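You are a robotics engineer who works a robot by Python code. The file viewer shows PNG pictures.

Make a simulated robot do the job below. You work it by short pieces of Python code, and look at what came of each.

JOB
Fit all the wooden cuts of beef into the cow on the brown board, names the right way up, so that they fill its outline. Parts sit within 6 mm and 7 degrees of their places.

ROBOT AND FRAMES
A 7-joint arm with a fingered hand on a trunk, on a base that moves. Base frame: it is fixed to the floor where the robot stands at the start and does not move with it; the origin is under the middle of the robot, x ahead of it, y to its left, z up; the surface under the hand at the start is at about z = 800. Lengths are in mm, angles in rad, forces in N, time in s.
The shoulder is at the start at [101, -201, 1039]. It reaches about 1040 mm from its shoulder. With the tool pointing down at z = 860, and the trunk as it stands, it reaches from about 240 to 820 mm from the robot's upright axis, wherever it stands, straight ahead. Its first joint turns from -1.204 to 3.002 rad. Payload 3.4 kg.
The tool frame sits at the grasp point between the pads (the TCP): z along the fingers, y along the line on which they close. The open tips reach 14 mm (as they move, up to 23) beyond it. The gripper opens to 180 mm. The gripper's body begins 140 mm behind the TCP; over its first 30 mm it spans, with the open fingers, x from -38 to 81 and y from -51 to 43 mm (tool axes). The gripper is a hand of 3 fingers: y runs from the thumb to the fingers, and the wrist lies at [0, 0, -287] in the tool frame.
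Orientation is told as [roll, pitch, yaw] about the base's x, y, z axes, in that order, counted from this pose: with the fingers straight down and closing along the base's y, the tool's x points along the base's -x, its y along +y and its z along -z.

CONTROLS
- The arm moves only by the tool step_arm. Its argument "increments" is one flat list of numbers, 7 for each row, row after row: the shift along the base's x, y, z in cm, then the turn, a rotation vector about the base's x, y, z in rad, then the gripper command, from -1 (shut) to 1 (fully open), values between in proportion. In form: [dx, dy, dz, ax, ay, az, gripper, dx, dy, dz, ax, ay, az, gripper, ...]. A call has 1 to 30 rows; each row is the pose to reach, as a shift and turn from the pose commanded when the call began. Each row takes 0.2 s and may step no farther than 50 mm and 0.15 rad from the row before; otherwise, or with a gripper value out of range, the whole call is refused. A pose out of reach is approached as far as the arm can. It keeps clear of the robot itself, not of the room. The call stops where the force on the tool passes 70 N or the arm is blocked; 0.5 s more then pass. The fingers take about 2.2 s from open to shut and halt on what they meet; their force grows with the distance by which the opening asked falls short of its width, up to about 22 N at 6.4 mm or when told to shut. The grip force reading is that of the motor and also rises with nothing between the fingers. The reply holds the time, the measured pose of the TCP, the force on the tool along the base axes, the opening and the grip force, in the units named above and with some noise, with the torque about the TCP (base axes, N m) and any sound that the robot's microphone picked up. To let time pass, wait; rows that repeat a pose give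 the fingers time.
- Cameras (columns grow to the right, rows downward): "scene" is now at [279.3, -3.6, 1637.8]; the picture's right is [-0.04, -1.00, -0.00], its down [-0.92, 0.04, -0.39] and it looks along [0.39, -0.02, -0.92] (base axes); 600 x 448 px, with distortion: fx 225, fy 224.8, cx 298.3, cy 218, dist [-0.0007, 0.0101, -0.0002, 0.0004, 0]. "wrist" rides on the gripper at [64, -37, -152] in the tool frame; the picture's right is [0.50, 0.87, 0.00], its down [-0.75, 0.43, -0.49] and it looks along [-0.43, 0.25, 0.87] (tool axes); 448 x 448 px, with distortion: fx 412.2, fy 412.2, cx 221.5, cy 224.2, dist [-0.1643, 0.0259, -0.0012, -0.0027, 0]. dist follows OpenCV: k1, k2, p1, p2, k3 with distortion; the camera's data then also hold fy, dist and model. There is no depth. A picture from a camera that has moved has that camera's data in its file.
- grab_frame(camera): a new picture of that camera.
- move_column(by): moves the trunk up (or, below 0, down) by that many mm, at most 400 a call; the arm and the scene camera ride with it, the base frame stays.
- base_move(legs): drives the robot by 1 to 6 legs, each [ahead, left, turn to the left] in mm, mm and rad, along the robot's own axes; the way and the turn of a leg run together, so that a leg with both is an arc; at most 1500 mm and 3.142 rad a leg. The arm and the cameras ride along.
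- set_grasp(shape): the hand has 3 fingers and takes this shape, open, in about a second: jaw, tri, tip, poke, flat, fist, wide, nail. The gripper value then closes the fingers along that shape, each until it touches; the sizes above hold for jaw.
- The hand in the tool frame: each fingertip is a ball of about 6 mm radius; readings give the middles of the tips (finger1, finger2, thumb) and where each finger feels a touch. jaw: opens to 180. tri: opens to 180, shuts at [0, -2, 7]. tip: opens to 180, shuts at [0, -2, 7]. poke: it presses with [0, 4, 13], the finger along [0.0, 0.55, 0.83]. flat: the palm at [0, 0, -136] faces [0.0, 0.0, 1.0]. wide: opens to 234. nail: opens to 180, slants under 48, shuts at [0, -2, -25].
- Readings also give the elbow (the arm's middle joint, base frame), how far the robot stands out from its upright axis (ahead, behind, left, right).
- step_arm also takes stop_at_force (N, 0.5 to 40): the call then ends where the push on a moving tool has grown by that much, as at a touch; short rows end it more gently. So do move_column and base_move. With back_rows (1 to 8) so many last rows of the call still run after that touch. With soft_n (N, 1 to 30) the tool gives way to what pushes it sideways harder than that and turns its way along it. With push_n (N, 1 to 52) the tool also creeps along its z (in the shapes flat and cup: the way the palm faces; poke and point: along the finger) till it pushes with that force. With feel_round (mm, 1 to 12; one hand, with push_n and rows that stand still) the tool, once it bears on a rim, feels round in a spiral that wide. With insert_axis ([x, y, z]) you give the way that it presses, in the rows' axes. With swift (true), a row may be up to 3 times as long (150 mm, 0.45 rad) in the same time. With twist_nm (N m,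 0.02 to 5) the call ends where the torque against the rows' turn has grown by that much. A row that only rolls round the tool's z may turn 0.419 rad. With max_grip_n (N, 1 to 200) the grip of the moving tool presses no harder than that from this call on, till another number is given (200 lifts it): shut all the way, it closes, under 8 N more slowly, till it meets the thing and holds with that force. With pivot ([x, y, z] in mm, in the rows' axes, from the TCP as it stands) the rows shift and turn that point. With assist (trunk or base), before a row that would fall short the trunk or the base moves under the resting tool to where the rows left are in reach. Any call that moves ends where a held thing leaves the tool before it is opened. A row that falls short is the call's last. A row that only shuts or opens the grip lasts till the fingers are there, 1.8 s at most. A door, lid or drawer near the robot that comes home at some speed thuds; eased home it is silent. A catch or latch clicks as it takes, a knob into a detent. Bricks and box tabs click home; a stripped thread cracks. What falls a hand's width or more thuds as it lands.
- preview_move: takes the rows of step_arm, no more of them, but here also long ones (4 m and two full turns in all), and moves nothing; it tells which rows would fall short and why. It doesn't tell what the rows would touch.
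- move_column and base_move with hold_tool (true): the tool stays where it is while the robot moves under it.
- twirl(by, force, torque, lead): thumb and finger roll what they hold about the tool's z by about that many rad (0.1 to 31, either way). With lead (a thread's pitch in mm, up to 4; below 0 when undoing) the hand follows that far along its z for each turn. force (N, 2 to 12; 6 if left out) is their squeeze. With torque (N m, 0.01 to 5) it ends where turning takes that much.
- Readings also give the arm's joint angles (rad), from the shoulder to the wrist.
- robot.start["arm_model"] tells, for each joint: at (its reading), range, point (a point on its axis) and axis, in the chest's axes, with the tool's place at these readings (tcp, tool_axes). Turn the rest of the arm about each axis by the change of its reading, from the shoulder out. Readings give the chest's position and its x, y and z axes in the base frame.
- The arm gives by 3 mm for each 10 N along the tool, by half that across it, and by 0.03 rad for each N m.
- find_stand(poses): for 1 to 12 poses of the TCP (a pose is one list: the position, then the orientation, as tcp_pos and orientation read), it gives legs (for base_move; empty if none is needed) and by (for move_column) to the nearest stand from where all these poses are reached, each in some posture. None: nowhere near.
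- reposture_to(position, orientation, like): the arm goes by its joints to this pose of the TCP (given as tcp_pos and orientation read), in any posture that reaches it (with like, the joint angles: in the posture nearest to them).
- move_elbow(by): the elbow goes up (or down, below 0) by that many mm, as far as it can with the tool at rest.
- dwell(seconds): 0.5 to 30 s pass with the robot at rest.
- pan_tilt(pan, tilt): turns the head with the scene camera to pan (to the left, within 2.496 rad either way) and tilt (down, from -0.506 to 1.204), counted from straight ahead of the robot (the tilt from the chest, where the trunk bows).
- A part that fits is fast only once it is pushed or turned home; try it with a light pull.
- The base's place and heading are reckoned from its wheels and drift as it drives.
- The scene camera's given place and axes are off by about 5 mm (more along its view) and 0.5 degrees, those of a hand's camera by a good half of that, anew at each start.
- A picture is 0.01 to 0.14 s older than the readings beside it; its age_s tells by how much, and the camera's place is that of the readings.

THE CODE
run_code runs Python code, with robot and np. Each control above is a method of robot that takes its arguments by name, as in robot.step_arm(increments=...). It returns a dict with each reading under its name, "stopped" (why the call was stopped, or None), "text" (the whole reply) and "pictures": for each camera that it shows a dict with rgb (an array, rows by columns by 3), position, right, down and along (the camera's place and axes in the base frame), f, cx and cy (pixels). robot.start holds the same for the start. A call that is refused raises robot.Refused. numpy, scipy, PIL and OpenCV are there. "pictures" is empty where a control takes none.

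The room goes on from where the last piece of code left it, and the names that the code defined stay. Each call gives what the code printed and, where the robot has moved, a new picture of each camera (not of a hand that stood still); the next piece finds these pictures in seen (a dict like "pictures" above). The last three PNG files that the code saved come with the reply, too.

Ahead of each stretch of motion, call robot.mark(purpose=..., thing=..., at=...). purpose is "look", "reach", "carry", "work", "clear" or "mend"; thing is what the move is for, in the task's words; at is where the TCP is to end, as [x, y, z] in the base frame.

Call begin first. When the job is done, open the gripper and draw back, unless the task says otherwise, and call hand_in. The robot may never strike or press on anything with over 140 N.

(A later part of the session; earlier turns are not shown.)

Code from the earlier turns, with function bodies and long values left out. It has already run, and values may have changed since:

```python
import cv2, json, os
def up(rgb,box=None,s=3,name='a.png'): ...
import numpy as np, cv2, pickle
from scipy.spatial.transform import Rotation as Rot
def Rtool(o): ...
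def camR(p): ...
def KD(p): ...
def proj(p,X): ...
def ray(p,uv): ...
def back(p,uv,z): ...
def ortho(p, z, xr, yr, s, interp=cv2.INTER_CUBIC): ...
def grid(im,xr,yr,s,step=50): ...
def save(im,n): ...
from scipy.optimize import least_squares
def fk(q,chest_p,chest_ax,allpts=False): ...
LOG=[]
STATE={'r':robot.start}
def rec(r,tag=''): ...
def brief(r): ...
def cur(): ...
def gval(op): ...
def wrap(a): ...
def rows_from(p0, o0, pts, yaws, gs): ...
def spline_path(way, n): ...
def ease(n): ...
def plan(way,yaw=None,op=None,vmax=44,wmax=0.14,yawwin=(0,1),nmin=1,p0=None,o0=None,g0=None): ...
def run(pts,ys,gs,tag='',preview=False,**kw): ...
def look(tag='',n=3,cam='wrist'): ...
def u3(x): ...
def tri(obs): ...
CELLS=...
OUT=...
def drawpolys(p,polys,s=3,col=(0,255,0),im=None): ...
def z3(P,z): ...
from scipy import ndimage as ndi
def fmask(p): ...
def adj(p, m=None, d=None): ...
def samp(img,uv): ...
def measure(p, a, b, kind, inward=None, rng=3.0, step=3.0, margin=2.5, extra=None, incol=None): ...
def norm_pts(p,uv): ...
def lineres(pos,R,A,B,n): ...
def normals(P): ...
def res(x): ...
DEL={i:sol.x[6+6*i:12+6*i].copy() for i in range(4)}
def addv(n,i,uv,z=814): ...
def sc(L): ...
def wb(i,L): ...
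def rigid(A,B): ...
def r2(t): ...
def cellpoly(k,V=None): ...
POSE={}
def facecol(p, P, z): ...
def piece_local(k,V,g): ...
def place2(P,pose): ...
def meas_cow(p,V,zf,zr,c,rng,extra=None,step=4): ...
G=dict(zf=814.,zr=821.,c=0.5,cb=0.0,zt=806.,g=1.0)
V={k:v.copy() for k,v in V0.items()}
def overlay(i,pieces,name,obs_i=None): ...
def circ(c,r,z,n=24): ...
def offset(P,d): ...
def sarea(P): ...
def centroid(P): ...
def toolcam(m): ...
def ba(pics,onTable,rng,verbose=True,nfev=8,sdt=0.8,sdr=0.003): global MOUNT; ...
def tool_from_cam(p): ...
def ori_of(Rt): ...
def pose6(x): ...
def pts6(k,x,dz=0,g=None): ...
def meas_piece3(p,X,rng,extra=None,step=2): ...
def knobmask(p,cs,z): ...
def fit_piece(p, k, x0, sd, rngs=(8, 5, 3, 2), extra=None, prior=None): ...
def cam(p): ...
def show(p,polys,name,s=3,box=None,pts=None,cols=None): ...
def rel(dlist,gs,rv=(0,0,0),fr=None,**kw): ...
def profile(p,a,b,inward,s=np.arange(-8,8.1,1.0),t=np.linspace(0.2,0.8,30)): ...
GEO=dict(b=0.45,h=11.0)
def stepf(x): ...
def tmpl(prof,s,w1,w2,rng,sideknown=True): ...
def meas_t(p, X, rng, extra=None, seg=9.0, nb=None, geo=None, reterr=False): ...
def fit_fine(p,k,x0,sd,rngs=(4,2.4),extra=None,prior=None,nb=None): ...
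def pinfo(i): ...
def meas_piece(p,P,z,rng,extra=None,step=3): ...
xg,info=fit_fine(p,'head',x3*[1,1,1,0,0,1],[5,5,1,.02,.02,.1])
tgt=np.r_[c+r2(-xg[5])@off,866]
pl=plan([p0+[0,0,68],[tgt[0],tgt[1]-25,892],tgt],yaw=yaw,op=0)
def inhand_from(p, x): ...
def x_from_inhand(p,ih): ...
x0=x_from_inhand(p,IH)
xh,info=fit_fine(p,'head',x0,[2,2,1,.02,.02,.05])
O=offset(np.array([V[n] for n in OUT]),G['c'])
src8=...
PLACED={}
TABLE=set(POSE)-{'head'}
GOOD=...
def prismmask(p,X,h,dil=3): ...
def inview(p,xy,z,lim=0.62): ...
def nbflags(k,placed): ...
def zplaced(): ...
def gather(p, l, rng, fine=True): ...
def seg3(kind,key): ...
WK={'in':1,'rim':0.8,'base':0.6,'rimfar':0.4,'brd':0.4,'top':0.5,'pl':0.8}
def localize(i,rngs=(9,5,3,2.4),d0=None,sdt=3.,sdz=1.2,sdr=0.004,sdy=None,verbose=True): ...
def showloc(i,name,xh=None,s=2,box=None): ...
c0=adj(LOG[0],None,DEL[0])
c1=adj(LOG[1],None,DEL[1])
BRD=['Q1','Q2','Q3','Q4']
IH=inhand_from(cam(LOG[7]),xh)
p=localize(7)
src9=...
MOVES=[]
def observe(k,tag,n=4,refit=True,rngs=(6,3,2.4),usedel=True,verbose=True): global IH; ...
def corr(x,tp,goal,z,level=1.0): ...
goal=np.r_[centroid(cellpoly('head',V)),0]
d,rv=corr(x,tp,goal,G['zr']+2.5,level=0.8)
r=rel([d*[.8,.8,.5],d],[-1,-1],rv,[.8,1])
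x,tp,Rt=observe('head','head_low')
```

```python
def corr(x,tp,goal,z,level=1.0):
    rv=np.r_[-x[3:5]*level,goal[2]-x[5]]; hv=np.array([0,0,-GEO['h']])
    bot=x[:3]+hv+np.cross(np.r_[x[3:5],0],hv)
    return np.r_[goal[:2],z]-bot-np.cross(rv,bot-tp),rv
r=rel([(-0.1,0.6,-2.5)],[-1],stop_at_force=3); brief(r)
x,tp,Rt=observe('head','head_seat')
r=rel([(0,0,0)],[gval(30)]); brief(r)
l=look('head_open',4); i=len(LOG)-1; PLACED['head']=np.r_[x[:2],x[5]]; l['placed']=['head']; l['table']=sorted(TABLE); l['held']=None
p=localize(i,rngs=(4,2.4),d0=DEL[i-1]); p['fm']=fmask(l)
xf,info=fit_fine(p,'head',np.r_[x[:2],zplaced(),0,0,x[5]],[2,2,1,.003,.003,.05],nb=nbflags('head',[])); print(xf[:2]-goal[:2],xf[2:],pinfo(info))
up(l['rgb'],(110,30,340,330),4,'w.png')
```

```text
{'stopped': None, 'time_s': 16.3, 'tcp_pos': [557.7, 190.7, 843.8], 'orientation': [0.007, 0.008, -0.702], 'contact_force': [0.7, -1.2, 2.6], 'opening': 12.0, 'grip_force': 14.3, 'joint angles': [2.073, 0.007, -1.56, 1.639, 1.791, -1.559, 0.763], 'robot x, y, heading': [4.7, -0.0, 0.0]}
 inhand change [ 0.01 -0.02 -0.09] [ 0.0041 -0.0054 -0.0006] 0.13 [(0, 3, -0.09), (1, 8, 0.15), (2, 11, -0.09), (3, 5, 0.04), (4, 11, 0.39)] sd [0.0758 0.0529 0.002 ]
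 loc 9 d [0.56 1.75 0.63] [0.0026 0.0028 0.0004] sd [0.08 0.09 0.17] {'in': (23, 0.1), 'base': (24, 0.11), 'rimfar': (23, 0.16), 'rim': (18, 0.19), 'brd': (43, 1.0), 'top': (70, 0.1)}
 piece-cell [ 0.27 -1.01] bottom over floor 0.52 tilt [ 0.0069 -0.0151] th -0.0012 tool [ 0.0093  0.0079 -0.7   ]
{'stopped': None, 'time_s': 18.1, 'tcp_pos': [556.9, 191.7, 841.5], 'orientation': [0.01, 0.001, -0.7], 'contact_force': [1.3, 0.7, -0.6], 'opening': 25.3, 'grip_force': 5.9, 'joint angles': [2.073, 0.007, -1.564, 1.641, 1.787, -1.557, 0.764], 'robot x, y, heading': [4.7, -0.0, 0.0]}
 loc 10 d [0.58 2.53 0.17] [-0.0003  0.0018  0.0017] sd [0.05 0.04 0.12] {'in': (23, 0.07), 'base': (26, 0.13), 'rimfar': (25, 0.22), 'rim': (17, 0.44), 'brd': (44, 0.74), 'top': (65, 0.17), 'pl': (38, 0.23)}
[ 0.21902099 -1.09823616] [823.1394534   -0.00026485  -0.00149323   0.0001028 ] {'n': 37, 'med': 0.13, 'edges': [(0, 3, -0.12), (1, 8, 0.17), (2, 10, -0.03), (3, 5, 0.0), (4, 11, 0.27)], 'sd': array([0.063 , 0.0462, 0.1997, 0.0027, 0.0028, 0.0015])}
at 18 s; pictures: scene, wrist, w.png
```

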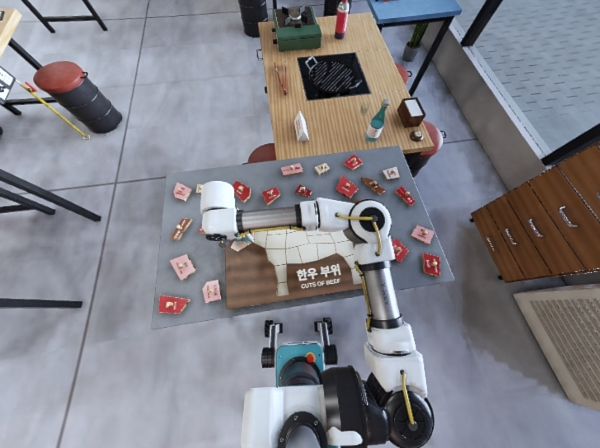

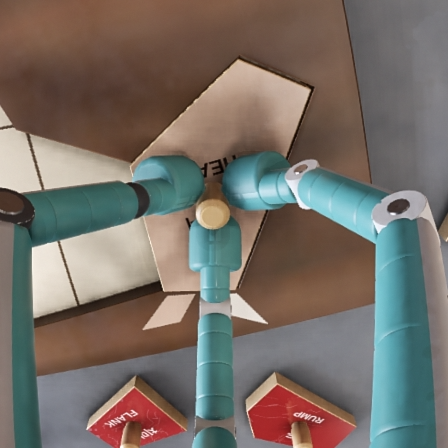

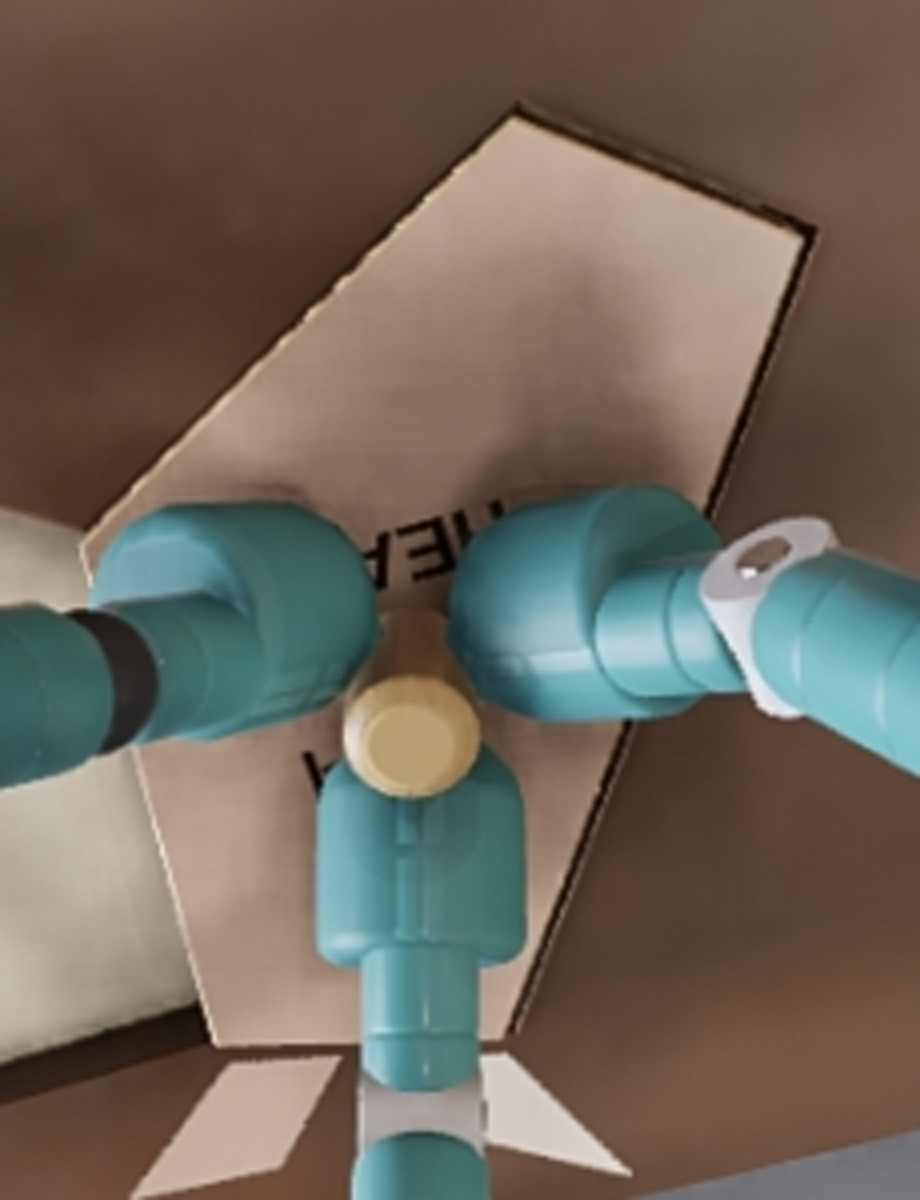

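```python
print(r['text'])
print(json.load(open('now.json')).keys() if False else '')
l2=robot.grab_frame(camera='wrist')['pictures']['wrist']; print(l2['position'],l['position'],l2['age_s'])
up(l2['rgb'],(110,100,340,330),3,'w.png')
```

```text
time_s: 18.1
tcp_pos: [556.9, 191.7, 841.5]
orientation: [0.01, 0.001, -0.7]
contact_force: [1.3, 0.7, -0.6]
mean force: [0.18, 0.06, 3.47]
torque: [-0.03, -0.03, -0.03]
opening: 25.3
grip_force: 5.9
shape: jaw
fingertips: [[9.0, 5.2, 4.0], [-9.6, 5.4, 3.4], [-0.7, -12.3, 3.5]]
touch: [[4.6, 2.8, 3.8], [-6.1, 3.1, 3.9], [0.4, -8.2, 3.8]]
joint angles: [2.073, 0.007, -1.564, 1.641, 1.787, -1.557, 0.764]
elbow: [474.5, -168.3, 1126.0]
joints allow a turn about the tool's z of: [2.793, -3.665]
trunk travel left (down, up): [-150.0, 392.0]
robot x, y, heading: [4.7, -0.0, 0.0]
stands out: [625.0, 256.0, 256.0, 262.0]
chest position: [88.2, -0.5, 1043.6]
chest axes: [[0.9608, 0.0003, -0.2771], [0.0, 1.0, 0.0011], [0.2771, -0.001, 0.9608]]
head pan, tilt: [-0.042, 1.164]

[485.8 201.8 993. ] [485.8 201.8 993. ] 0.026
at 18 s; pictures: w.png
```

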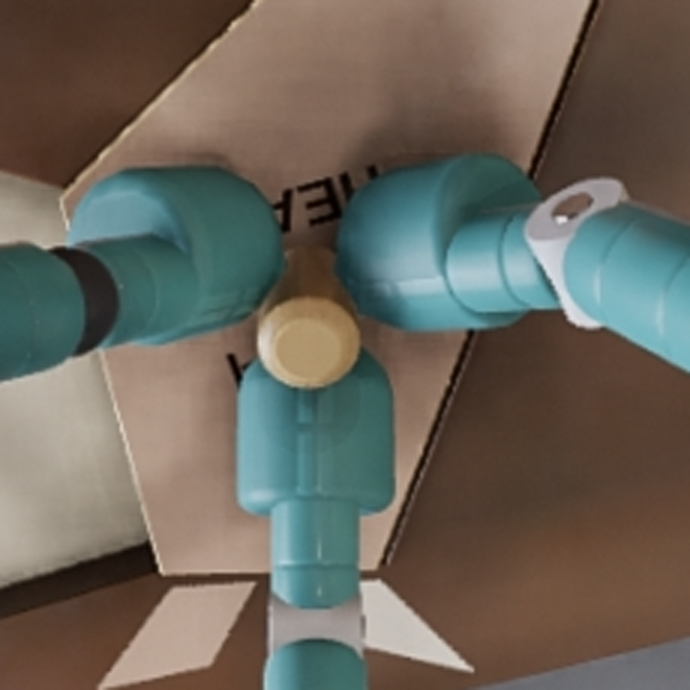

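```python
robot.mark(purpose='clear',thing='head cut',at=[557,192,890])
r=rel([(0,0,2),(0,0,4)],[gval(32)]*2); brief(r); print(r['fingertips'],r.get('touch'))
```

```text
{'stopped': None, 'time_s': 19.1, 'tcp_pos': [557.6, 190.4, 845.4], 'orientation': [0.01, 0.001, -0.698], 'contact_force': [0.2, -0.4, 0.2], 'opening': 30.3, 'grip_force': 0.1, 'joint angles': [2.079, 0.009, -1.559, 1.642, 1.789, -1.562, 0.766], 'robot x, y, heading': [4.7, -0.0, 0.0]}
[[11.5, 7.4, 3.4], [-11.4, 7.1, 4.1], [0.1, -14.5, 4.6]] None
at 19 s; pictures: scene, wrist
```

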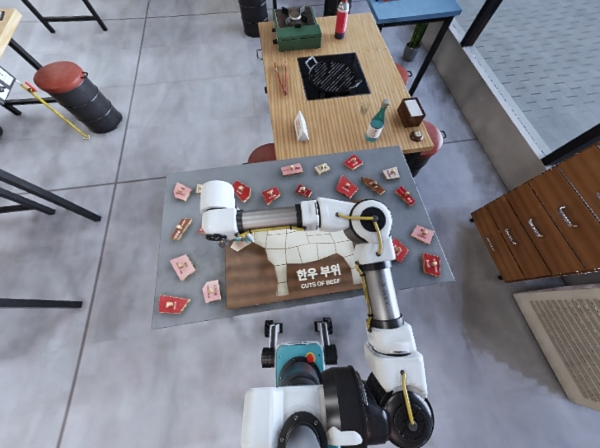

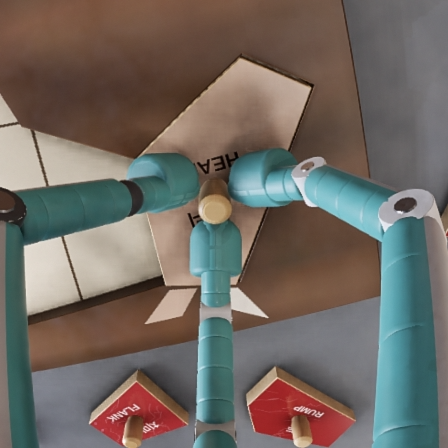

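```python
def prev(way,yaw=None):
    p0,o0=cur(); inc=[]
    for j,w in enumerate(way):
        y=(o0[2] if yaw is None else (yaw[j] if np.ndim(yaw) else yaw))
        inc+=list((np.array(w,float)-p0)/10)+[0,0,y-o0[2]]+[-0.6]
    return robot.preview_move(increments=[float(a) for a in inc])['text'].split('\nfingertips')[0]
for k in ('neck','srib','knuckle','hshank','fshank','flank','round','tail','tender','ribeye','ffoot','point'):
    x,y=POSE[k][:2]; print(k,POSE[k].round(2),prev([(557,190,890),(x,y,890),(x,y,826)]))
s=look('sc',6,'scene'); a=s['rgb'][280:448,180:420].astype(float); up(np.clip((a-40)*1.4,0,255).astype(np.uint8),None,5,'s.png')
```

```text
neck [335.73 427.6    1.51] would fall short: row 2, 3 (row 2: joint 2 at its end (1 is at the shoulder); short by 102.0 mm and 0.0 rad; no clear posture reaches the last pose from here; it does with the base 0.0 mm ahead and 100.0 to the left; it does with the tool turned by [0.332, 0.401, 0.0] rad about the base axes; with assist the robot looks for a place from which the rows are in reach)
srib [463.94 412.14  -1.13] would fall short: row 2, 3 (row 2: joint 2 at its end (1 is at the shoulder); short by 71.0 mm and 0.0 rad; no clear posture reaches the last pose from here; it does with the base 71.0 mm ahead and 71.0 to the left; it does with the tool turned by [0.262, 0.017, 0.0] rad about the base axes; with assist the robot looks for a place from which the rows are in reach)
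knuckle [373.25 296.43  -1.45] every row is in reach
hshank [610.52 345.92   1.05] would fall short: row 2, 3 (row 2: joint 2 at its end (1 is at the shoulder); short by 37.0 mm and 0.0 rad; no clear posture reaches the last pose from here; it does with the base 100.0 mm ahead and 0.0 to the left; it does with the tool turned by [0.262, 0.017, 0.0] rad about the base axes; with assist the robot looks for a place from which the rows are in reach)
fshank [763.92 -44.45   0.9 ] every row is in reach
flank [748.16  94.34   0.37] every row is in reach
round [ 770.49 -224.01   -0.76] every row is in reach
tail [ 774.81 -339.53    0.34] every row is in reach
tender [ 720.49 -462.5     1.98] every row is in reach
ribeye [ 897.47 -270.08   -2.58] would fall short: row 2, 3 (row 2: the arm is stretched; short by 84.0 mm and 0.0 rad; the last pose is in reach with the trunk moved by -150.0 mm; with assist the robot looks for a place from which the rows are in reach)
ffoot [ 870.7  -132.42   -1.2 ] would fall short: row 2, 3 (row 2: the arm is stretched; short by 45.0 mm and 0.0 rad; the last pose is in reach with the trunk moved by -50.0 mm; with assist the robot looks for a place from which the rows are in reach)
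point [ 831.48 -428.62    1.64] would fall short: row 2, 3 (row 2: the arm is stretched; short by 35.0 mm and 0.0 rad; the last pose is in reach with the trunk moved by -50.0 mm; with assist the robot looks for a place from which the rows are in reach)
at 19 s; pictures: scene, wrist, s.png
```

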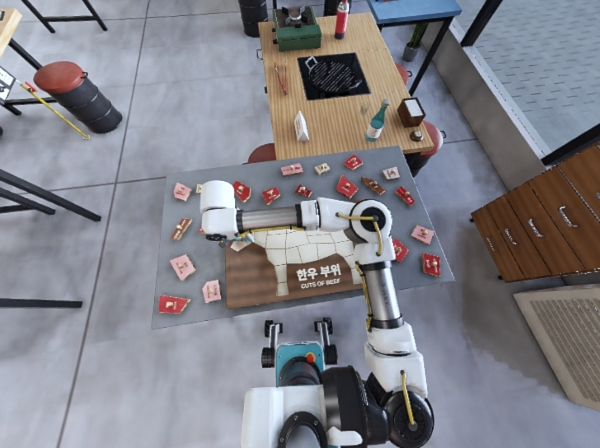

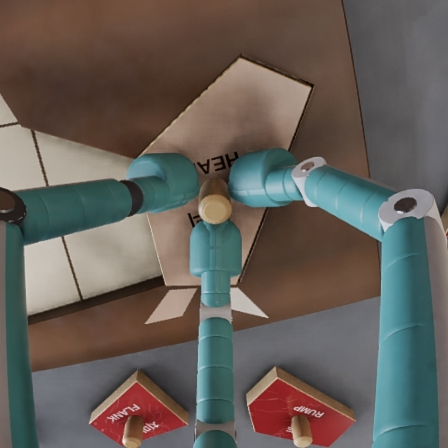

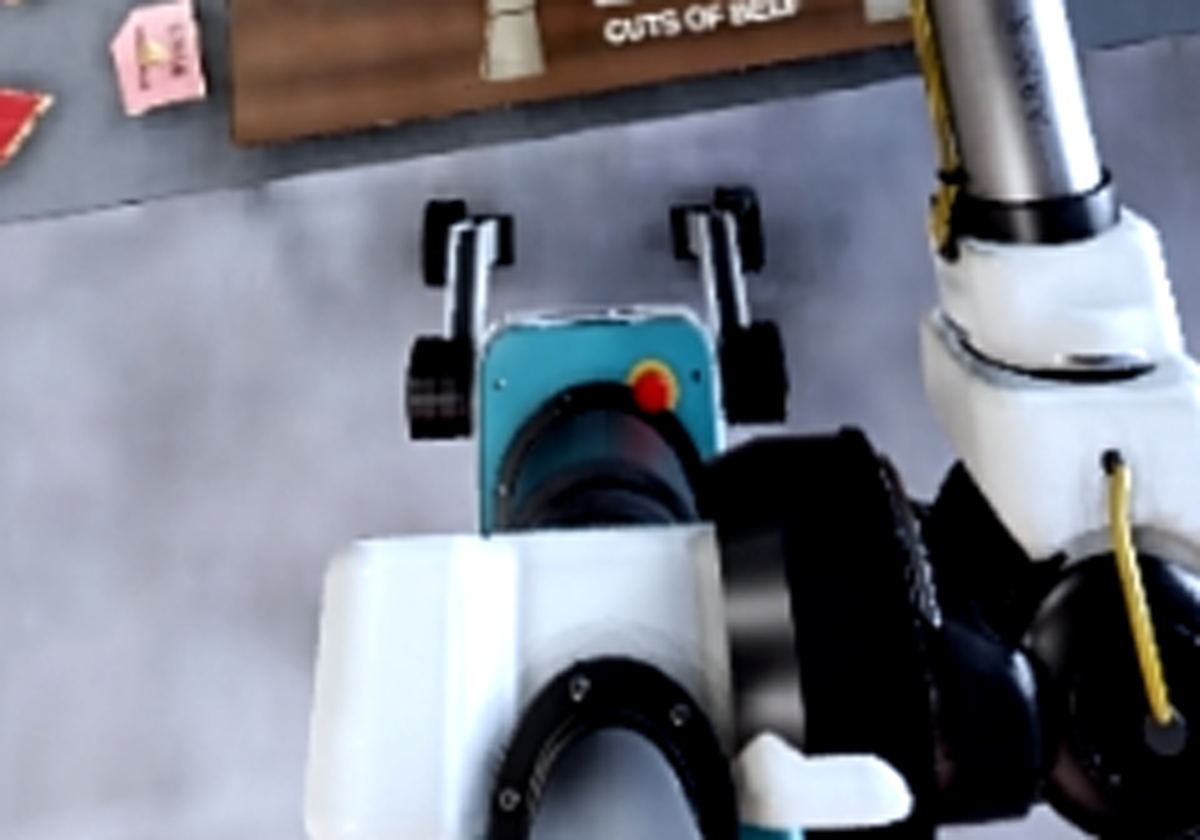

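```python
src10=r'''
KN=np.array([-2.6,0.2])   # where a gripped knob stands, in my camera-based tool frame
GZ=20.0
NAME={'head':'head','neck':'neck','chuck':'chuck','shoulder':'shoulder','brisket':'brisket','fshank':'fore shank','ffoot':'fore hoof','ribeye':'rib eye','srib':'short rib','point':'point','navel':'navel','flank':'flank','strip':'strip loin','tender':'tenderloin','skirt':'skirt','rump':'rump','round':'round','knuckle':'knuckle','hshank':'hind shank','hfoot':'hind hoof','tail':'tail'}
BASEFIX=np.zeros(3)   # world = r2(th)@odom+xy
def w2o(P): P=np.array(P,float); P[:2]=r2(-BASEFIX[2])@(P[:2]-BASEFIX[:2]); return P
def v2o(d): d=np.array(d,float); d[:2]=r2(-BASEFIX[2])@d[:2]; return d
def snap(tag,n=4,held=None):
    l=look(tag,n); Rz=Rot.from_rotvec([0,0,BASEFIX[2]]).as_matrix()
    l['position']=Rz@np.array(l['position'],float)+np.r_[BASEFIX[:2],0]
    for a in('right','down','along'): l[a]=Rz@np.array(l[a],float)
    l['placed']=sorted(PLACED); l['table']=sorted(TABLE); l['held']=held; fmask(l); return len(LOG)-1,l
def knob_off(yaw): return (Rtool([0,0,yaw])@np.r_[KN,0])[:2]
def go(way,yaw,op,**kw):
    pts,ys,gs=plan(way,yaw=yaw,op=op,**kw)
    if len(pts)>30: raise ValueError(len(pts))
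    t=run(pts,ys,gs,preview=True)['text']
    if not t.startswith('every row'): raise RuntimeError(t)
    r=run(pts,ys,gs)
    print(' go',len(pts),'rows',r['stopped'],r['tcp_pos'],r['orientation'],'q',r['joint angles'],'F',r['contact_force'],'op',r['opening'],'t',r['time_s'])
    if r['stopped']: raise RuntimeError(r['text'])
    return r
def reach(k,yaw,zc=893,zh=58,via=()):
    p0,o0=cur(); t=w2o(np.r_[POSE[k][:2]-knob_off(yaw+BASEFIX[2]),G['zt']+zh])
    robot.mark(purpose='reach',thing=NAME[k]+' cut',at=[float(t[0]),float(t[1]),float(G['zt']+GZ)])
    u=(p0-t)[:2]; u/=np.linalg.norm(u)
    return go([np.r_[p0[:2],max(zc,p0[2]+1)]]+list(via)+[np.r_[t[:2]+u*20,zc-4],t],yaw,42,yawwin=(0.15,1))
def sight(k,x0=None,rngs=(12,7,4)):
    i,l=snap(k+'_pre'); p=cam(l)
    if x0 is None: x0=[*POSE[k][:2],G['zt'],0,0,POSE[k][2]]
    x,info=fit_piece(p,k,x0,[8,8,1,.003,.003,.15],rngs=rngs); x,info=fit_fine(p,k,x,[5,5,1.2,.004,.004,.1],prior=np.r_[x[:2],G['zt'],0,0,x[5]])
    l['x']=x; l['k']=k; tp,Rt=tool_from_cam(p); l['tp']=tp; l['Rt']=Rt
    print(' sight',i,k,x.round(3),'vs',POSE[k].round(2),info['med'],info['edges'])
    show(p,[pts6(k,x),circ(x,5,x[2]+20)],'a.png',s=2,pts=np.concatenate([uv for j,uv in info['M']]),box=(90,0,360,300))
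    return l
def grab(k,l):
    global IH
    x=l['x']; d=np.r_[x[:2]-knob_off(ori_of(l['Rt'])[2]),x[2]+GZ-0.7]-l['tp']; o=ori_of(l['Rt']); rv=np.r_[-o[:2]*0,0]
    dd=v2o(d); r=rel([dd*[.7,.7,.3],dd*[1,1,.72],dd*[1,1,.95],dd,dd],[gval(40),gval(36),gval(32),gval(30),-1],max_grip_n=14)
    print(' grab',d.round(1),r['stopped'],r['tcp_pos'],'op',r['opening'],'grip',r['grip_force'],'F',r['contact_force'],r['fingertips'])
    if r['stopped'] or not 8<r['opening']<17: raise RuntimeError(r['text'])
    TABLE.discard(k); i,l2=snap(k+'_grip'); p=cam(l2); tp,Rt=tool_from_cam(p)
    x0=np.r_[(tp+Rt@np.r_[KN,GZ])[:2],tp[2]-GZ,0,0,x[5]]
    xg,info=fit_piece(p,k,x0,[2,2,1,.003,.003,.05],rngs=(5,3)); xg,info=fit_fine(p,k,xg,[2,2,1.2,.008,.008,.05],prior=x0)
    IH=inhand_from(p,xg); l2['held']=(k,IH); l2['x']=xg; l2['tp']=tp; l2['Rt']=Rt; l2['hM']=info['M']
    print(' gripped',i,'knob in tool',(Rt.T@(xg[:3]-tp)).round(2),'moved',(xg-x).round(3),info['med'],info['edges'])
    return l2
def carry(k,l,goal=None,zc=897,over=6.5,via=()):
    goal=np.r_[centroid(cellpoly(k,V)),0] if goal is None else goal
    x,tp=l['x'],l['tp']; p0,o0=cur(); dy=wrap(goal[2]-x[5]); dy=STATE.pop('dy',dy)
    t=w2o(np.r_[goal[:2]+r2(dy)@(tp-x[:3])[:2]-np.array(STATE.get('bias',(0,0))),zplaced()+over+GEO['h']+tp[2]-x[2]])
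    robot.mark(purpose='carry',thing=NAME[k]+' cut',at=[float(t[0]),float(t[1]),float(zplaced()+GZ)])
    return go([np.r_[p0[:2],zc]]+list(via)+[np.r_[t[:2],zc+8],t],o0[2]+dy,0,yawwin=(0.1,0.88))
def observe(k,tag,n=4,refit=True,rngs=(6,3,2.4),usedel=True,verbose=True,nb=None):
    global IH
    i,l=snap(tag,n,(k,IH))
    dprev=DEL.get(i-1,np.zeros(6)) if usedel else np.zeros(6)
    p=adj(l,None,dprev); p['fm']=fmask(l)
    if refit:
        x0=x_from_inhand(p,IH); xh,info=fit_fine(p,k,x0,[1,1,.5,.008,.008,.03],rngs=(4,2.4),nb=nb)
        if verbose: print(' inhand change',(xh-x0)[:3].round(2),(xh-x0)[3:].round(4),info['med'],info['edges'],'sd',info['sd'][[0,1,5]])
        IH=inhand_from(p,xh); l['held']=(k,IH); l['hM']=info['M']
    p=localize(i,rngs=rngs,d0=np.r_[dprev[:3],0,0,0],verbose=verbose)
    x=x_from_inhand(p,IH); tp,Rt=tool_from_cam(p); l['x']=x; l['tp']=tp; l['Rt']=Rt
    c=centroid(cellpoly(k,V))
    if verbose: print(' >> piece-cell',(x[:2]-c).round(2),'bottom over floor',round(x[2]-GEO['h']-G['zf'],2),'tilt',x[3:5].round(4),'th',round(x[5],4),'tool',ori_of(Rt).round(4))
    return l
'''
exec(src10)
PLACED['head']=np.r_[xf[:2],xf[5]]; GEO['h']=11.0; G['hp']=11.3
def zplaced(): return G['zf']+G['hp']
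r=reach('knuckle',-0.7); l=sight('knuckle')
```

```text
go 8 rows None [371.5, 294.1, 862.7] [0.001, 0.002, -0.702] q [2.173, -0.274, -1.47, 1.761, 1.881, -1.522, 1.175] F [-0.2, 0.2, 0.1] op 41.5 t 21.9
 sight 11 knuckle [374.232 293.377 808.193  -0.001  -0.001  -1.454] vs [373.25 296.43  -1.45] 0.09 [(0, 5, -0.05), (1, 9, -0.05), (2, 5, -0.04), (3, 1, 0.09), (4, 6, -0.05)]
at 22 s; pictures: scene, wrist, a.png
```

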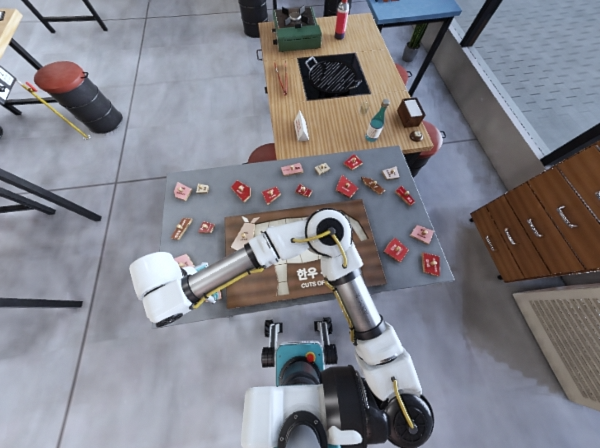

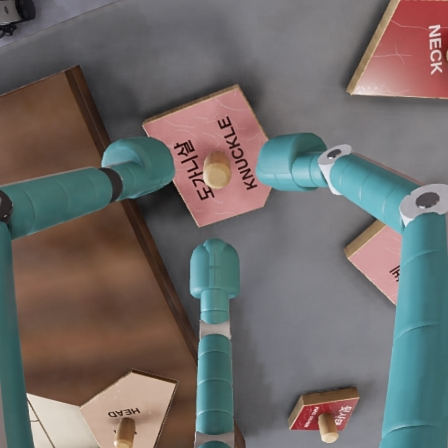

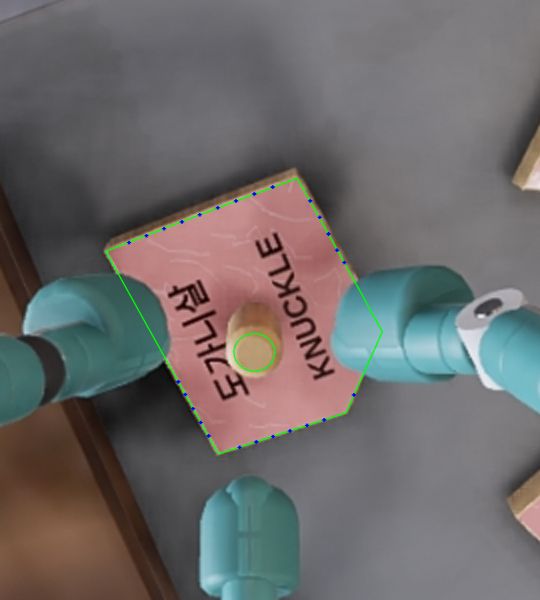

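```python
l2=grab('knuckle',l)
r=carry('knuckle',l2)
l=observe('knuckle','knuckle_hover',rngs=(10,5,3,2.4),usedel=False); showloc(len(LOG)-1,'w.png',l['x'])
```

```text
grab [ -0.1   1.6 -37. ] None [371.8, 296.7, 827.0] op 10.5 grip 13.9 F [-0.1, 0.7, 0.3] [[8.8, 4.4, 7.0], [-9.0, 5.0, 7.0], [-0.3, -10.7, 7.0]]
 gripped 12 knob in tool [-2.22  0.86 19.95] moved [-1.821  2.554 -0.898 -0.007  0.004 -0.061] 0.07 [(0, 5, -0.02), (1, 9, 0.05), (2, 3, -0.06), (3, 2, 0.1), (4, 1, -0.0)]
 go 16 rows None [501.0, -184.1, 863.0] [0.0, -0.006, 0.814] q [1.976, 0.984, -1.347, 2.337, 1.85, -1.756, -0.997] F [1.3, -0.5, -0.4] op 10.9 t 28.8
 inhand change [-0.51 -0.39 -1.37] [-0.0109  0.0086 -0.0827] 0.28 [(0, 4, 0.18), (1, 9, 0.13), (2, 3, 0.26), (3, 1, 0.26)] sd [0.0601 0.1617 0.0034]
 loc 13 d [ 3.17 -1.67 -0.28] [-0.003   0.0014  0.0002] sd [0.04 0.04 0.09] {'in': (279, 0.12), 'base': (119, 0.3), 'rimfar': (51, 0.09), 'rim': (89, 0.3), 'brd': (10, 0.4)}
 >> piece-cell [-0.88 -1.3 ] bottom over floor 19.45 tilt [-0.0097  0.0009] th -0.0836 tool [ 0.0011 -0.0009  0.8128]
at 29 s; pictures: scene, wrist, w.png
```

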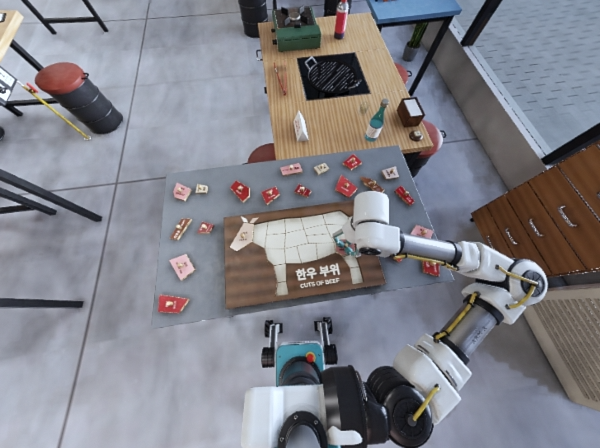

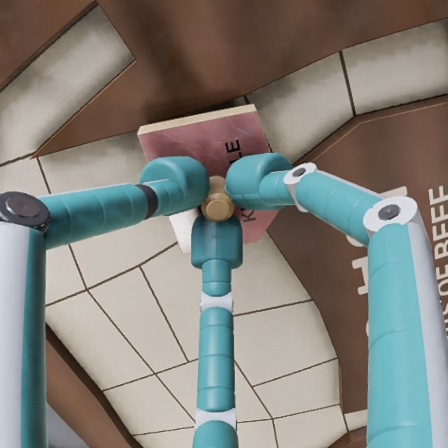

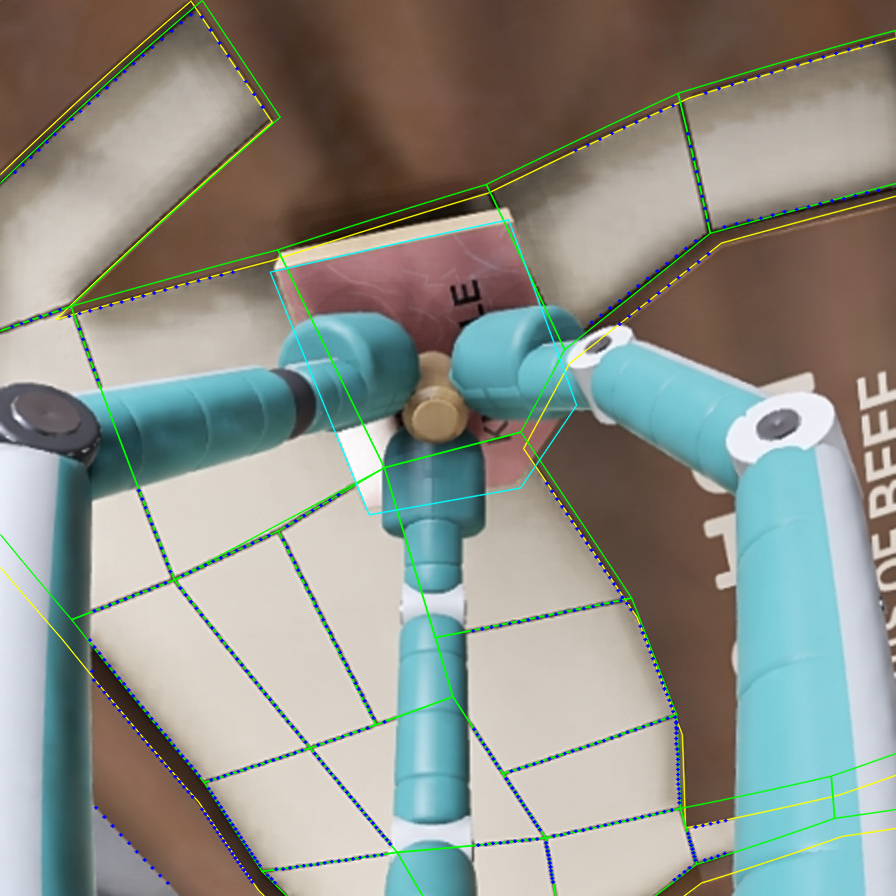

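```python
def showheld(i,name,s=5,box=(115,70,315,280)):
    l=LOG[i]; p=adj(l,None,DEL.get(i)); k=l['held'][0]; x=x_from_inhand(p,l['held'][1])
    show(p,[pts6(k,x),circ(x[:2]+20*np.array([x[4],-x[3]]),5,x[2]+20)],name,s=s,box=box,pts=np.concatenate([uv for j,uv in l['hM']]))
showheld(12,'w0.png'); showheld(13,'w1.png'); print(STATE['r']['fingertips'],STATE['r'].get('touch'))
```

```text
[[8.5, 7.0, 6.5], [-7.9, 5.8, 7.4], [-0.7, -9.0, 5.3]] [[4.9, 5.3, 7.2], [-5.7, 4.7, 7.4], [0.0, -6.3, 5.4]]
at 29 s; pictures: w0.png, w1.png
```

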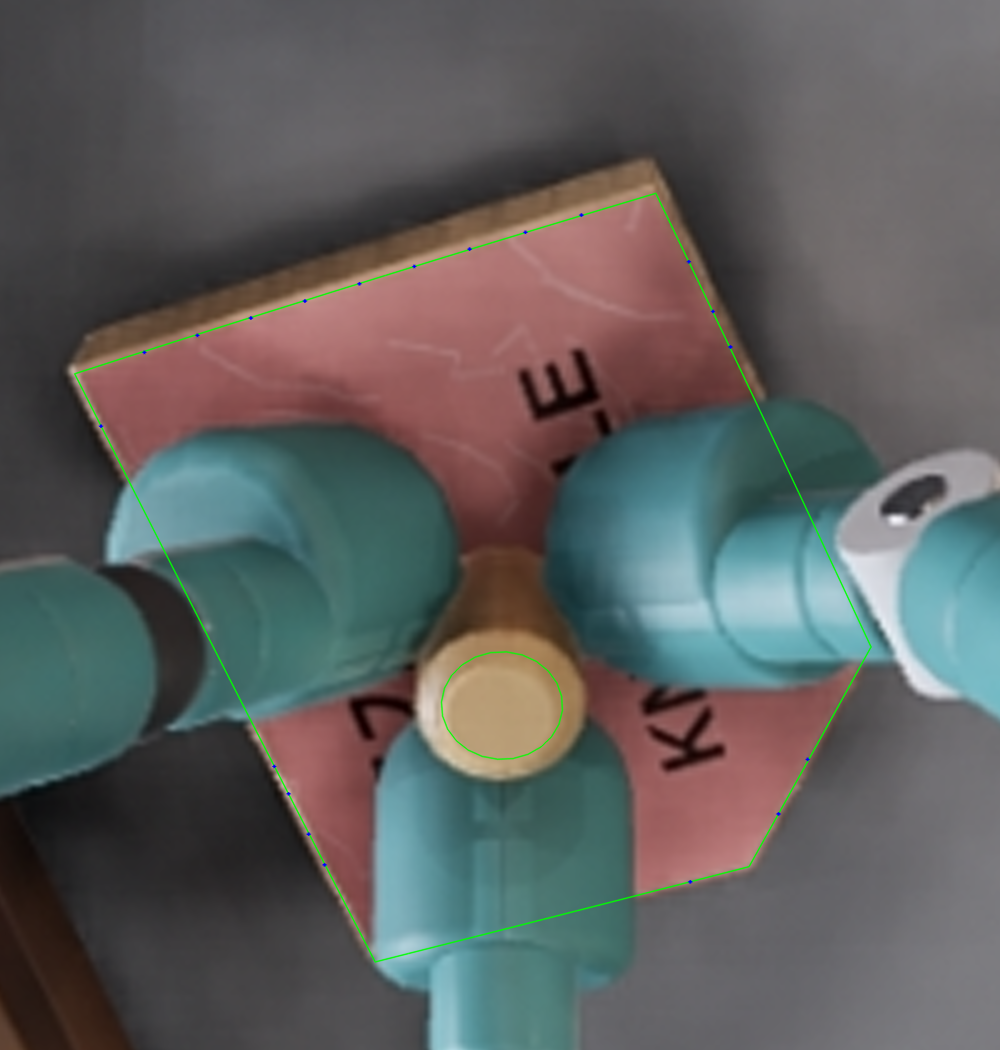

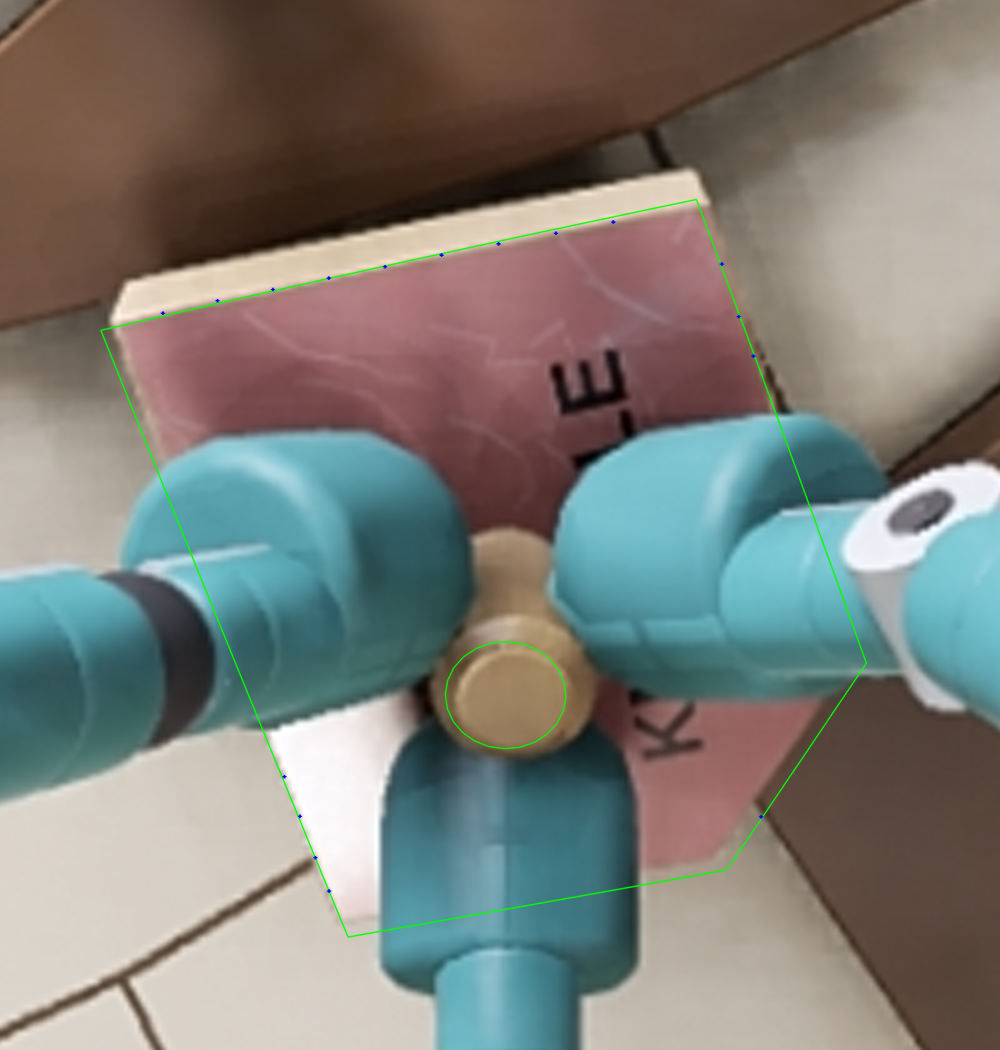

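```python
l=LOG[13]; p=adj(l,None,DEL[13]); p['fm']=fmask(l); x0=l['x'].copy()
for dz in (-1.5,-3,-4.5):
    xs=x0+[0,0,dz,0,0,0]
    xh,info=fit_fine(p,'knuckle',xs,[2,2,3,.04,.04,.05],rngs=(5,4,3,2.4)); print(xh.round(3),pinfo(info))
l['held']=('knuckle',inhand_from(p,xh)); l['hM']=info['M']; showheld(13,'w1.png')
print(l['Rt'].T@(xh[:3]-l['tp']))
```

```text
[ 504.1   -184.344  838.11    -0.034   -0.034   -0.113] {'n': 19, 'med': 0.04, 'edges': [(0, 5, 0.01), (1, 9, 0.02), (2, 3, -0.05), (3, 2, 0.05)], 'sd': array([0.072 , 0.1868, 0.399 , 0.0093, 0.0134, 0.0025])}
[ 504.101 -184.298  838.003   -0.032   -0.036   -0.113] {'n': 20, 'med': 0.04, 'edges': [(0, 6, -0.0), (1, 9, 0.02), (2, 3, -0.05), (3, 2, 0.04)], 'sd': array([0.0727, 0.1665, 0.3502, 0.0087, 0.0134, 0.0024])}
[ 504.102 -184.315  838.042   -0.033   -0.035   -0.113] {'n': 19, 'med': 0.04, 'edges': [(0, 5, 0.01), (1, 9, 0.02), (2, 3, -0.06), (3, 2, 0.04)], 'sd': array([0.0723, 0.1858, 0.3968, 0.0093, 0.0134, 0.0025])}
[-2.3740397   1.3771243  25.22518881]
at 29 s; pictures: w1.png
```

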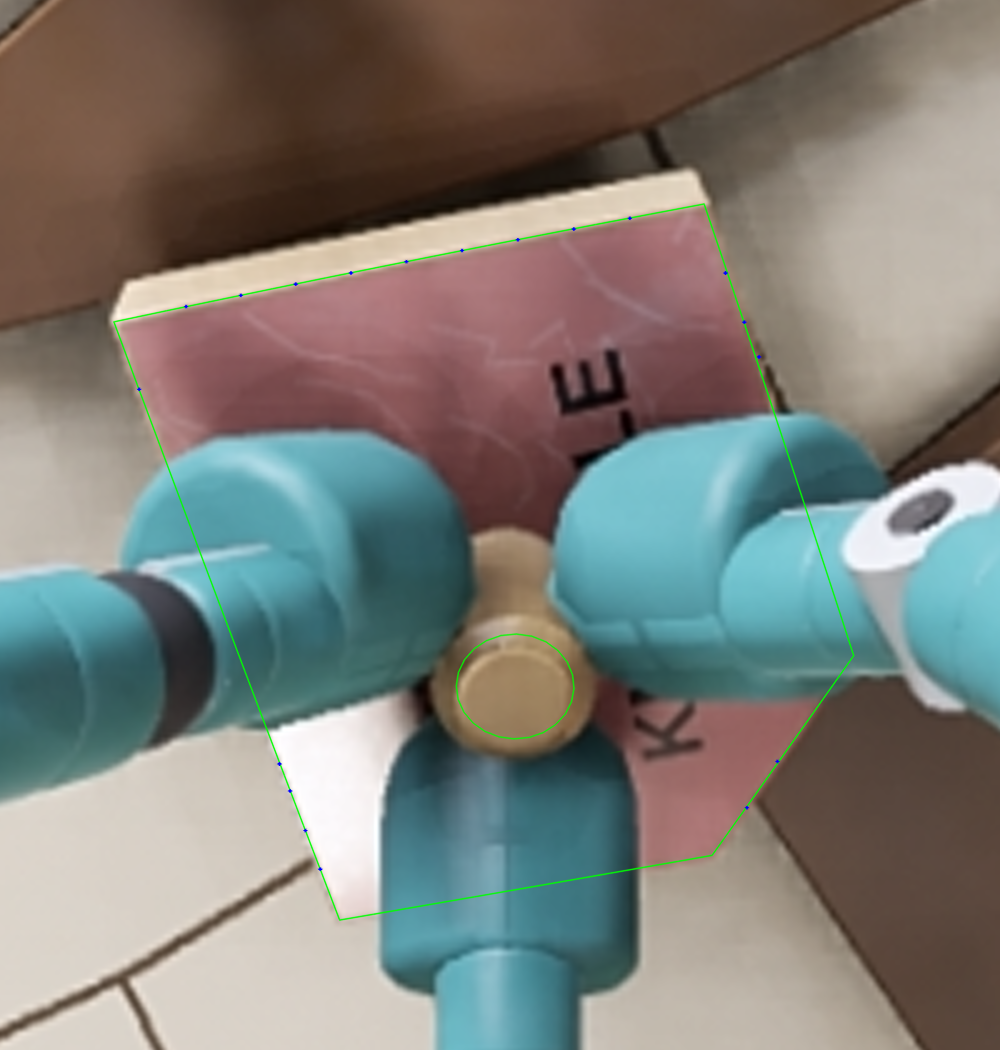

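```python
IH=l['held'][1]; l['x']=xh
def observe(k,tag,n=4,refit=True,rngs=(6,3,2.4),usedel=True,verbose=True,nb=None,wide=False):
    global IH
    i,l=snap(tag,n,(k,IH))
    dprev=DEL.get(i-1,np.zeros(6)) if usedel else np.zeros(6)
    p=adj(l,None,dprev); p['fm']=fmask(l)
    if refit:
        x0=x_from_inhand(p,IH); best=None
        for dz,dth in ([(0,0),(-3,0),(-2,.07),(-2,-.07)] if wide else [(0,0)]):
            xh,info=fit_fine(p,k,x0+[0,0,dz,0,0,dth],[2,2,2,.025,.025,.1],rngs=(5,3.5,2.4) if wide else (4,2.4),nb=nb,prior=x0)
            sc_=info['n']/(0.12+info['med'])
            if best is None or sc_>best[0]: best=(sc_,xh,info)
            if info['med']<0.09 and len(info['edges'])>=4: break
        _,xh,info=best
        if verbose: print(' inhand change',(xh-x0)[:3].round(2),(xh-x0)[3:].round(4),info['med'],info['edges'],'sd',info['sd'][[0,1,2,5]])
        IH=inhand_from(p,xh); l['held']=(k,IH); l['hM']=info['M']; l['hinfo']=info
    p=localize(i,rngs=rngs,d0=np.r_[dprev[:3],0,0,0],verbose=verbose)
    x=x_from_inhand(p,IH); tp,Rt=tool_from_cam(p); l['x']=x; l['tp']=tp; l['Rt']=Rt
    c=centroid(cellpoly(k,V))
    if verbose: print(' >> piece-cell',(x[:2]-c).round(2),'bottom over floor',round(x[2]-G['hp']-G['zf'],2),'tilt',x[3:5].round(4),'th',round(x[5],4),'tool',ori_of(Rt).round(4),'in tool',(Rt.T@(x[:3]-tp)).round(1))
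    return l
def move_to(l,goal,z,level=0.8,rows=2,**kw):
    d,rv=corr(l['x'],l['tp'],goal,z,level); dd=v2o(d)
    fr=[1] if rows==1 else [.85,1]; ds=[dd] if rows==1 else [dd*[.85,.85,.4],dd]
    r=rel(ds,[-1]*len(ds),v2o(rv),fr,**kw); MOVES.append((len(LOG)-1,d,rv))
    print(' move',d.round(2),rv.round(4),r['stopped'],'F',r['contact_force'],'op',r['opening'],r['grip_force'],'t',r['time_s']); return r
c=centroid(cellpoly('knuckle',V)); goal=np.r_[c+[0.9,0.35],0]
r=move_to(l,goal,G['zr']+2.5,max_grip_n=8); print(r['fingertips'])
l=observe('knuckle','knuckle_low'); showheld(len(LOG)-1,'w1.png',s=3)
```

```text
move [ 2.44  0.07 -3.69] [0.0263 0.0283 0.1129] None F [0.5, -0.7, -0.2] op 9.2 7.9 t 29.7
[[9.0, 6.9, 7.8], [-7.9, 5.8, 7.4], [0.3, -8.8, 7.7]]
 inhand change [-0.9   0.06  0.87] [-0.0188 -0.0202 -0.0238] 0.07 [(0, 5, -0.03), (1, 9, 0.0), (2, 3, -0.09), (3, 2, 0.04)] sd [0.0718 0.174  0.3438 0.0024]
 loc 14 d [ 3.06 -1.53 -0.06] [-0.003   0.0024 -0.0008] sd [0.04 0.04 0.09] {'in': (268, 0.14), 'base': (92, 0.31), 'rimfar': (46, 0.18), 'rim': (76, 0.34), 'brd': (3, 1.89)}
 >> piece-cell [1.08 0.99] bottom over floor 10.49 tilt [-0.0238 -0.0273] th -0.02 tool [ 0.0407 -0.0007  0.9295] in tool [-1.9  2.2 24.4]
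at 30 s; pictures: scene, wrist, w1.png
```

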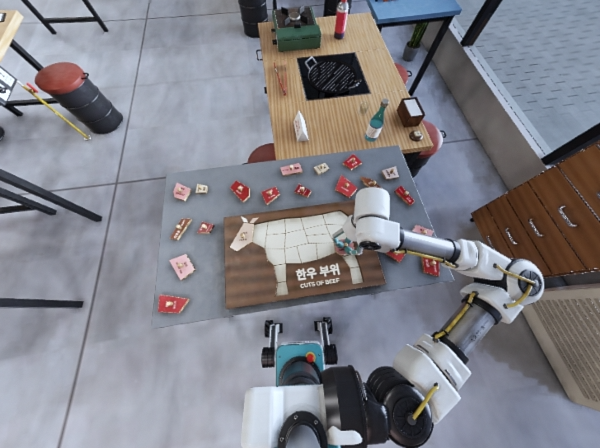

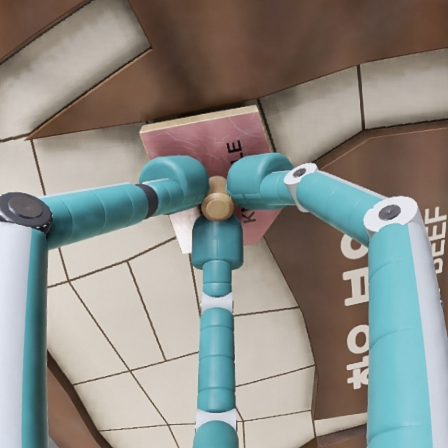

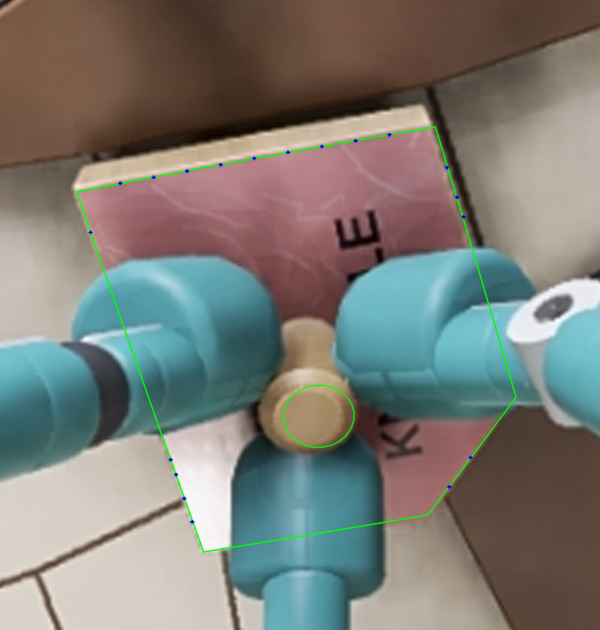

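```python
src11=r'''
def knob_meas(p,uv0):
    a=p['rgb'].astype(np.float32); f=((a[...,0]-a[...,2])/(a.sum(2)/3+20))[...,None]; c=np.array(uv0,float); fm=fmask(p)
    for it in range(3):
        pts=[]; s=np.arange(9,24,0.25)
        for t in np.radians(np.arange(-25,206,5)):
            e=np.array([np.cos(t),np.sin(t)]); Q=c+s[:,None]*e; v=samp(f,Q)[:,0]
            if v[:4].mean()<0.12 or v[-10:].min()>-0.2: continue
            j=np.argmax(v<-0.2); g=-np.gradient(ndi.gaussian_filter1d(v,1.5)); lo=max(1,j-10); jj=lo+np.argmax(g[lo:min(len(s)-1,j+3)])
            if jj<8 or jj>len(s)-9: continue
            col=samp(a,Q); ci,co=col[jj-7],col[jj+7]; u=(col-ci)@(co-ci)/((co-ci)@(co-ci)); k=jj-7+np.argmax(u[jj-7:jj+8]>0.5)
            pts.append(c+e*(s[k-1]+0.25*(0.5-u[k-1])/(u[k]-u[k-1]+1e-9)))
        pts=np.array(pts)
        if len(pts)<12: return None
        so=least_squares(lambda y:np.r_[np.linalg.norm(pts-y[:2],axis=1)-y[2],(y[2]-16.6)*1.0],np.r_[c,16.6],loss='cauchy',f_scale=0.3); c=so.x[:2]
    return c,so.x[2],float(np.median(np.abs(so.fun))),pts
KZ=17.0; KOFF=np.zeros(2)
def knob_uv(p,x): t,R=pose6(x); return proj(p,t+R[:,2]*KZ)+KOFF
'''
exec(src11)
for i,k,x0 in ((5,'head',xg),(6,'head',xg),(12,'knuckle',LOG[12]['x'])):
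    p=cam(LOG[i]); x,info=fit_fine(p,k,x0*[1,1,1,0,0,1],[2,2,2,.001,.001,.05]); m=knob_meas(p,knob_uv(p,x))
    print(i,m[0].round(2),round(m[1],2),round(m[2],2),len(m[3]),'pred',[ (proj(p,x[:3]+[0,0,z])).round(2) for z in (16,17,18)],info['med'])
for i in (7,8,9,13,14):
    l=LOG[i]; p=adj(l,None,DEL[i]); x=x_from_inhand(p,l['held'][1]); m=knob_meas(p,knob_uv(p,x)); print(i,m[0].round(2),round(m[1],2),round(m[2],2),len(m[3]),'pred',knob_uv(p,x).round(2))
show(p,[],'w1.png',s=8,box=(185,175,250,240),pts=m[3])
```

```text
5 [213.8  207.26] 18.19 0.14 33 pred [array([213.21, 206.6 ]), array([213.18, 207.69]), array([213.16, 208.79])] 0.1
6 [213.81 207.23] 18.22 0.13 33 pred [array([213.21, 206.6 ]), array([213.18, 207.69]), array([213.16, 208.79])] 0.1
12 [214.63 207.45] 17.99 0.12 32 pred [array([214.48, 206.31]), array([214.46, 207.38]), array([214.44, 208.47])] 0.14
7 [213.93 208.51] 17.88 0.12 35 pred [213.41 207.94]
8 [214.12 208.48] 17.87 0.12 34 pred [213.64 207.8 ]
9 [213.94 208.46] 17.91 0.1 34 pred [213.4  207.56]
13 [216.93 205.79] 15.79 0.49 36 pred [217.26 203.59]
14 [216.94 205.33] 15.84 0.45 34 pred [220.3  204.95]
at 30 s; pictures: w1.png
```

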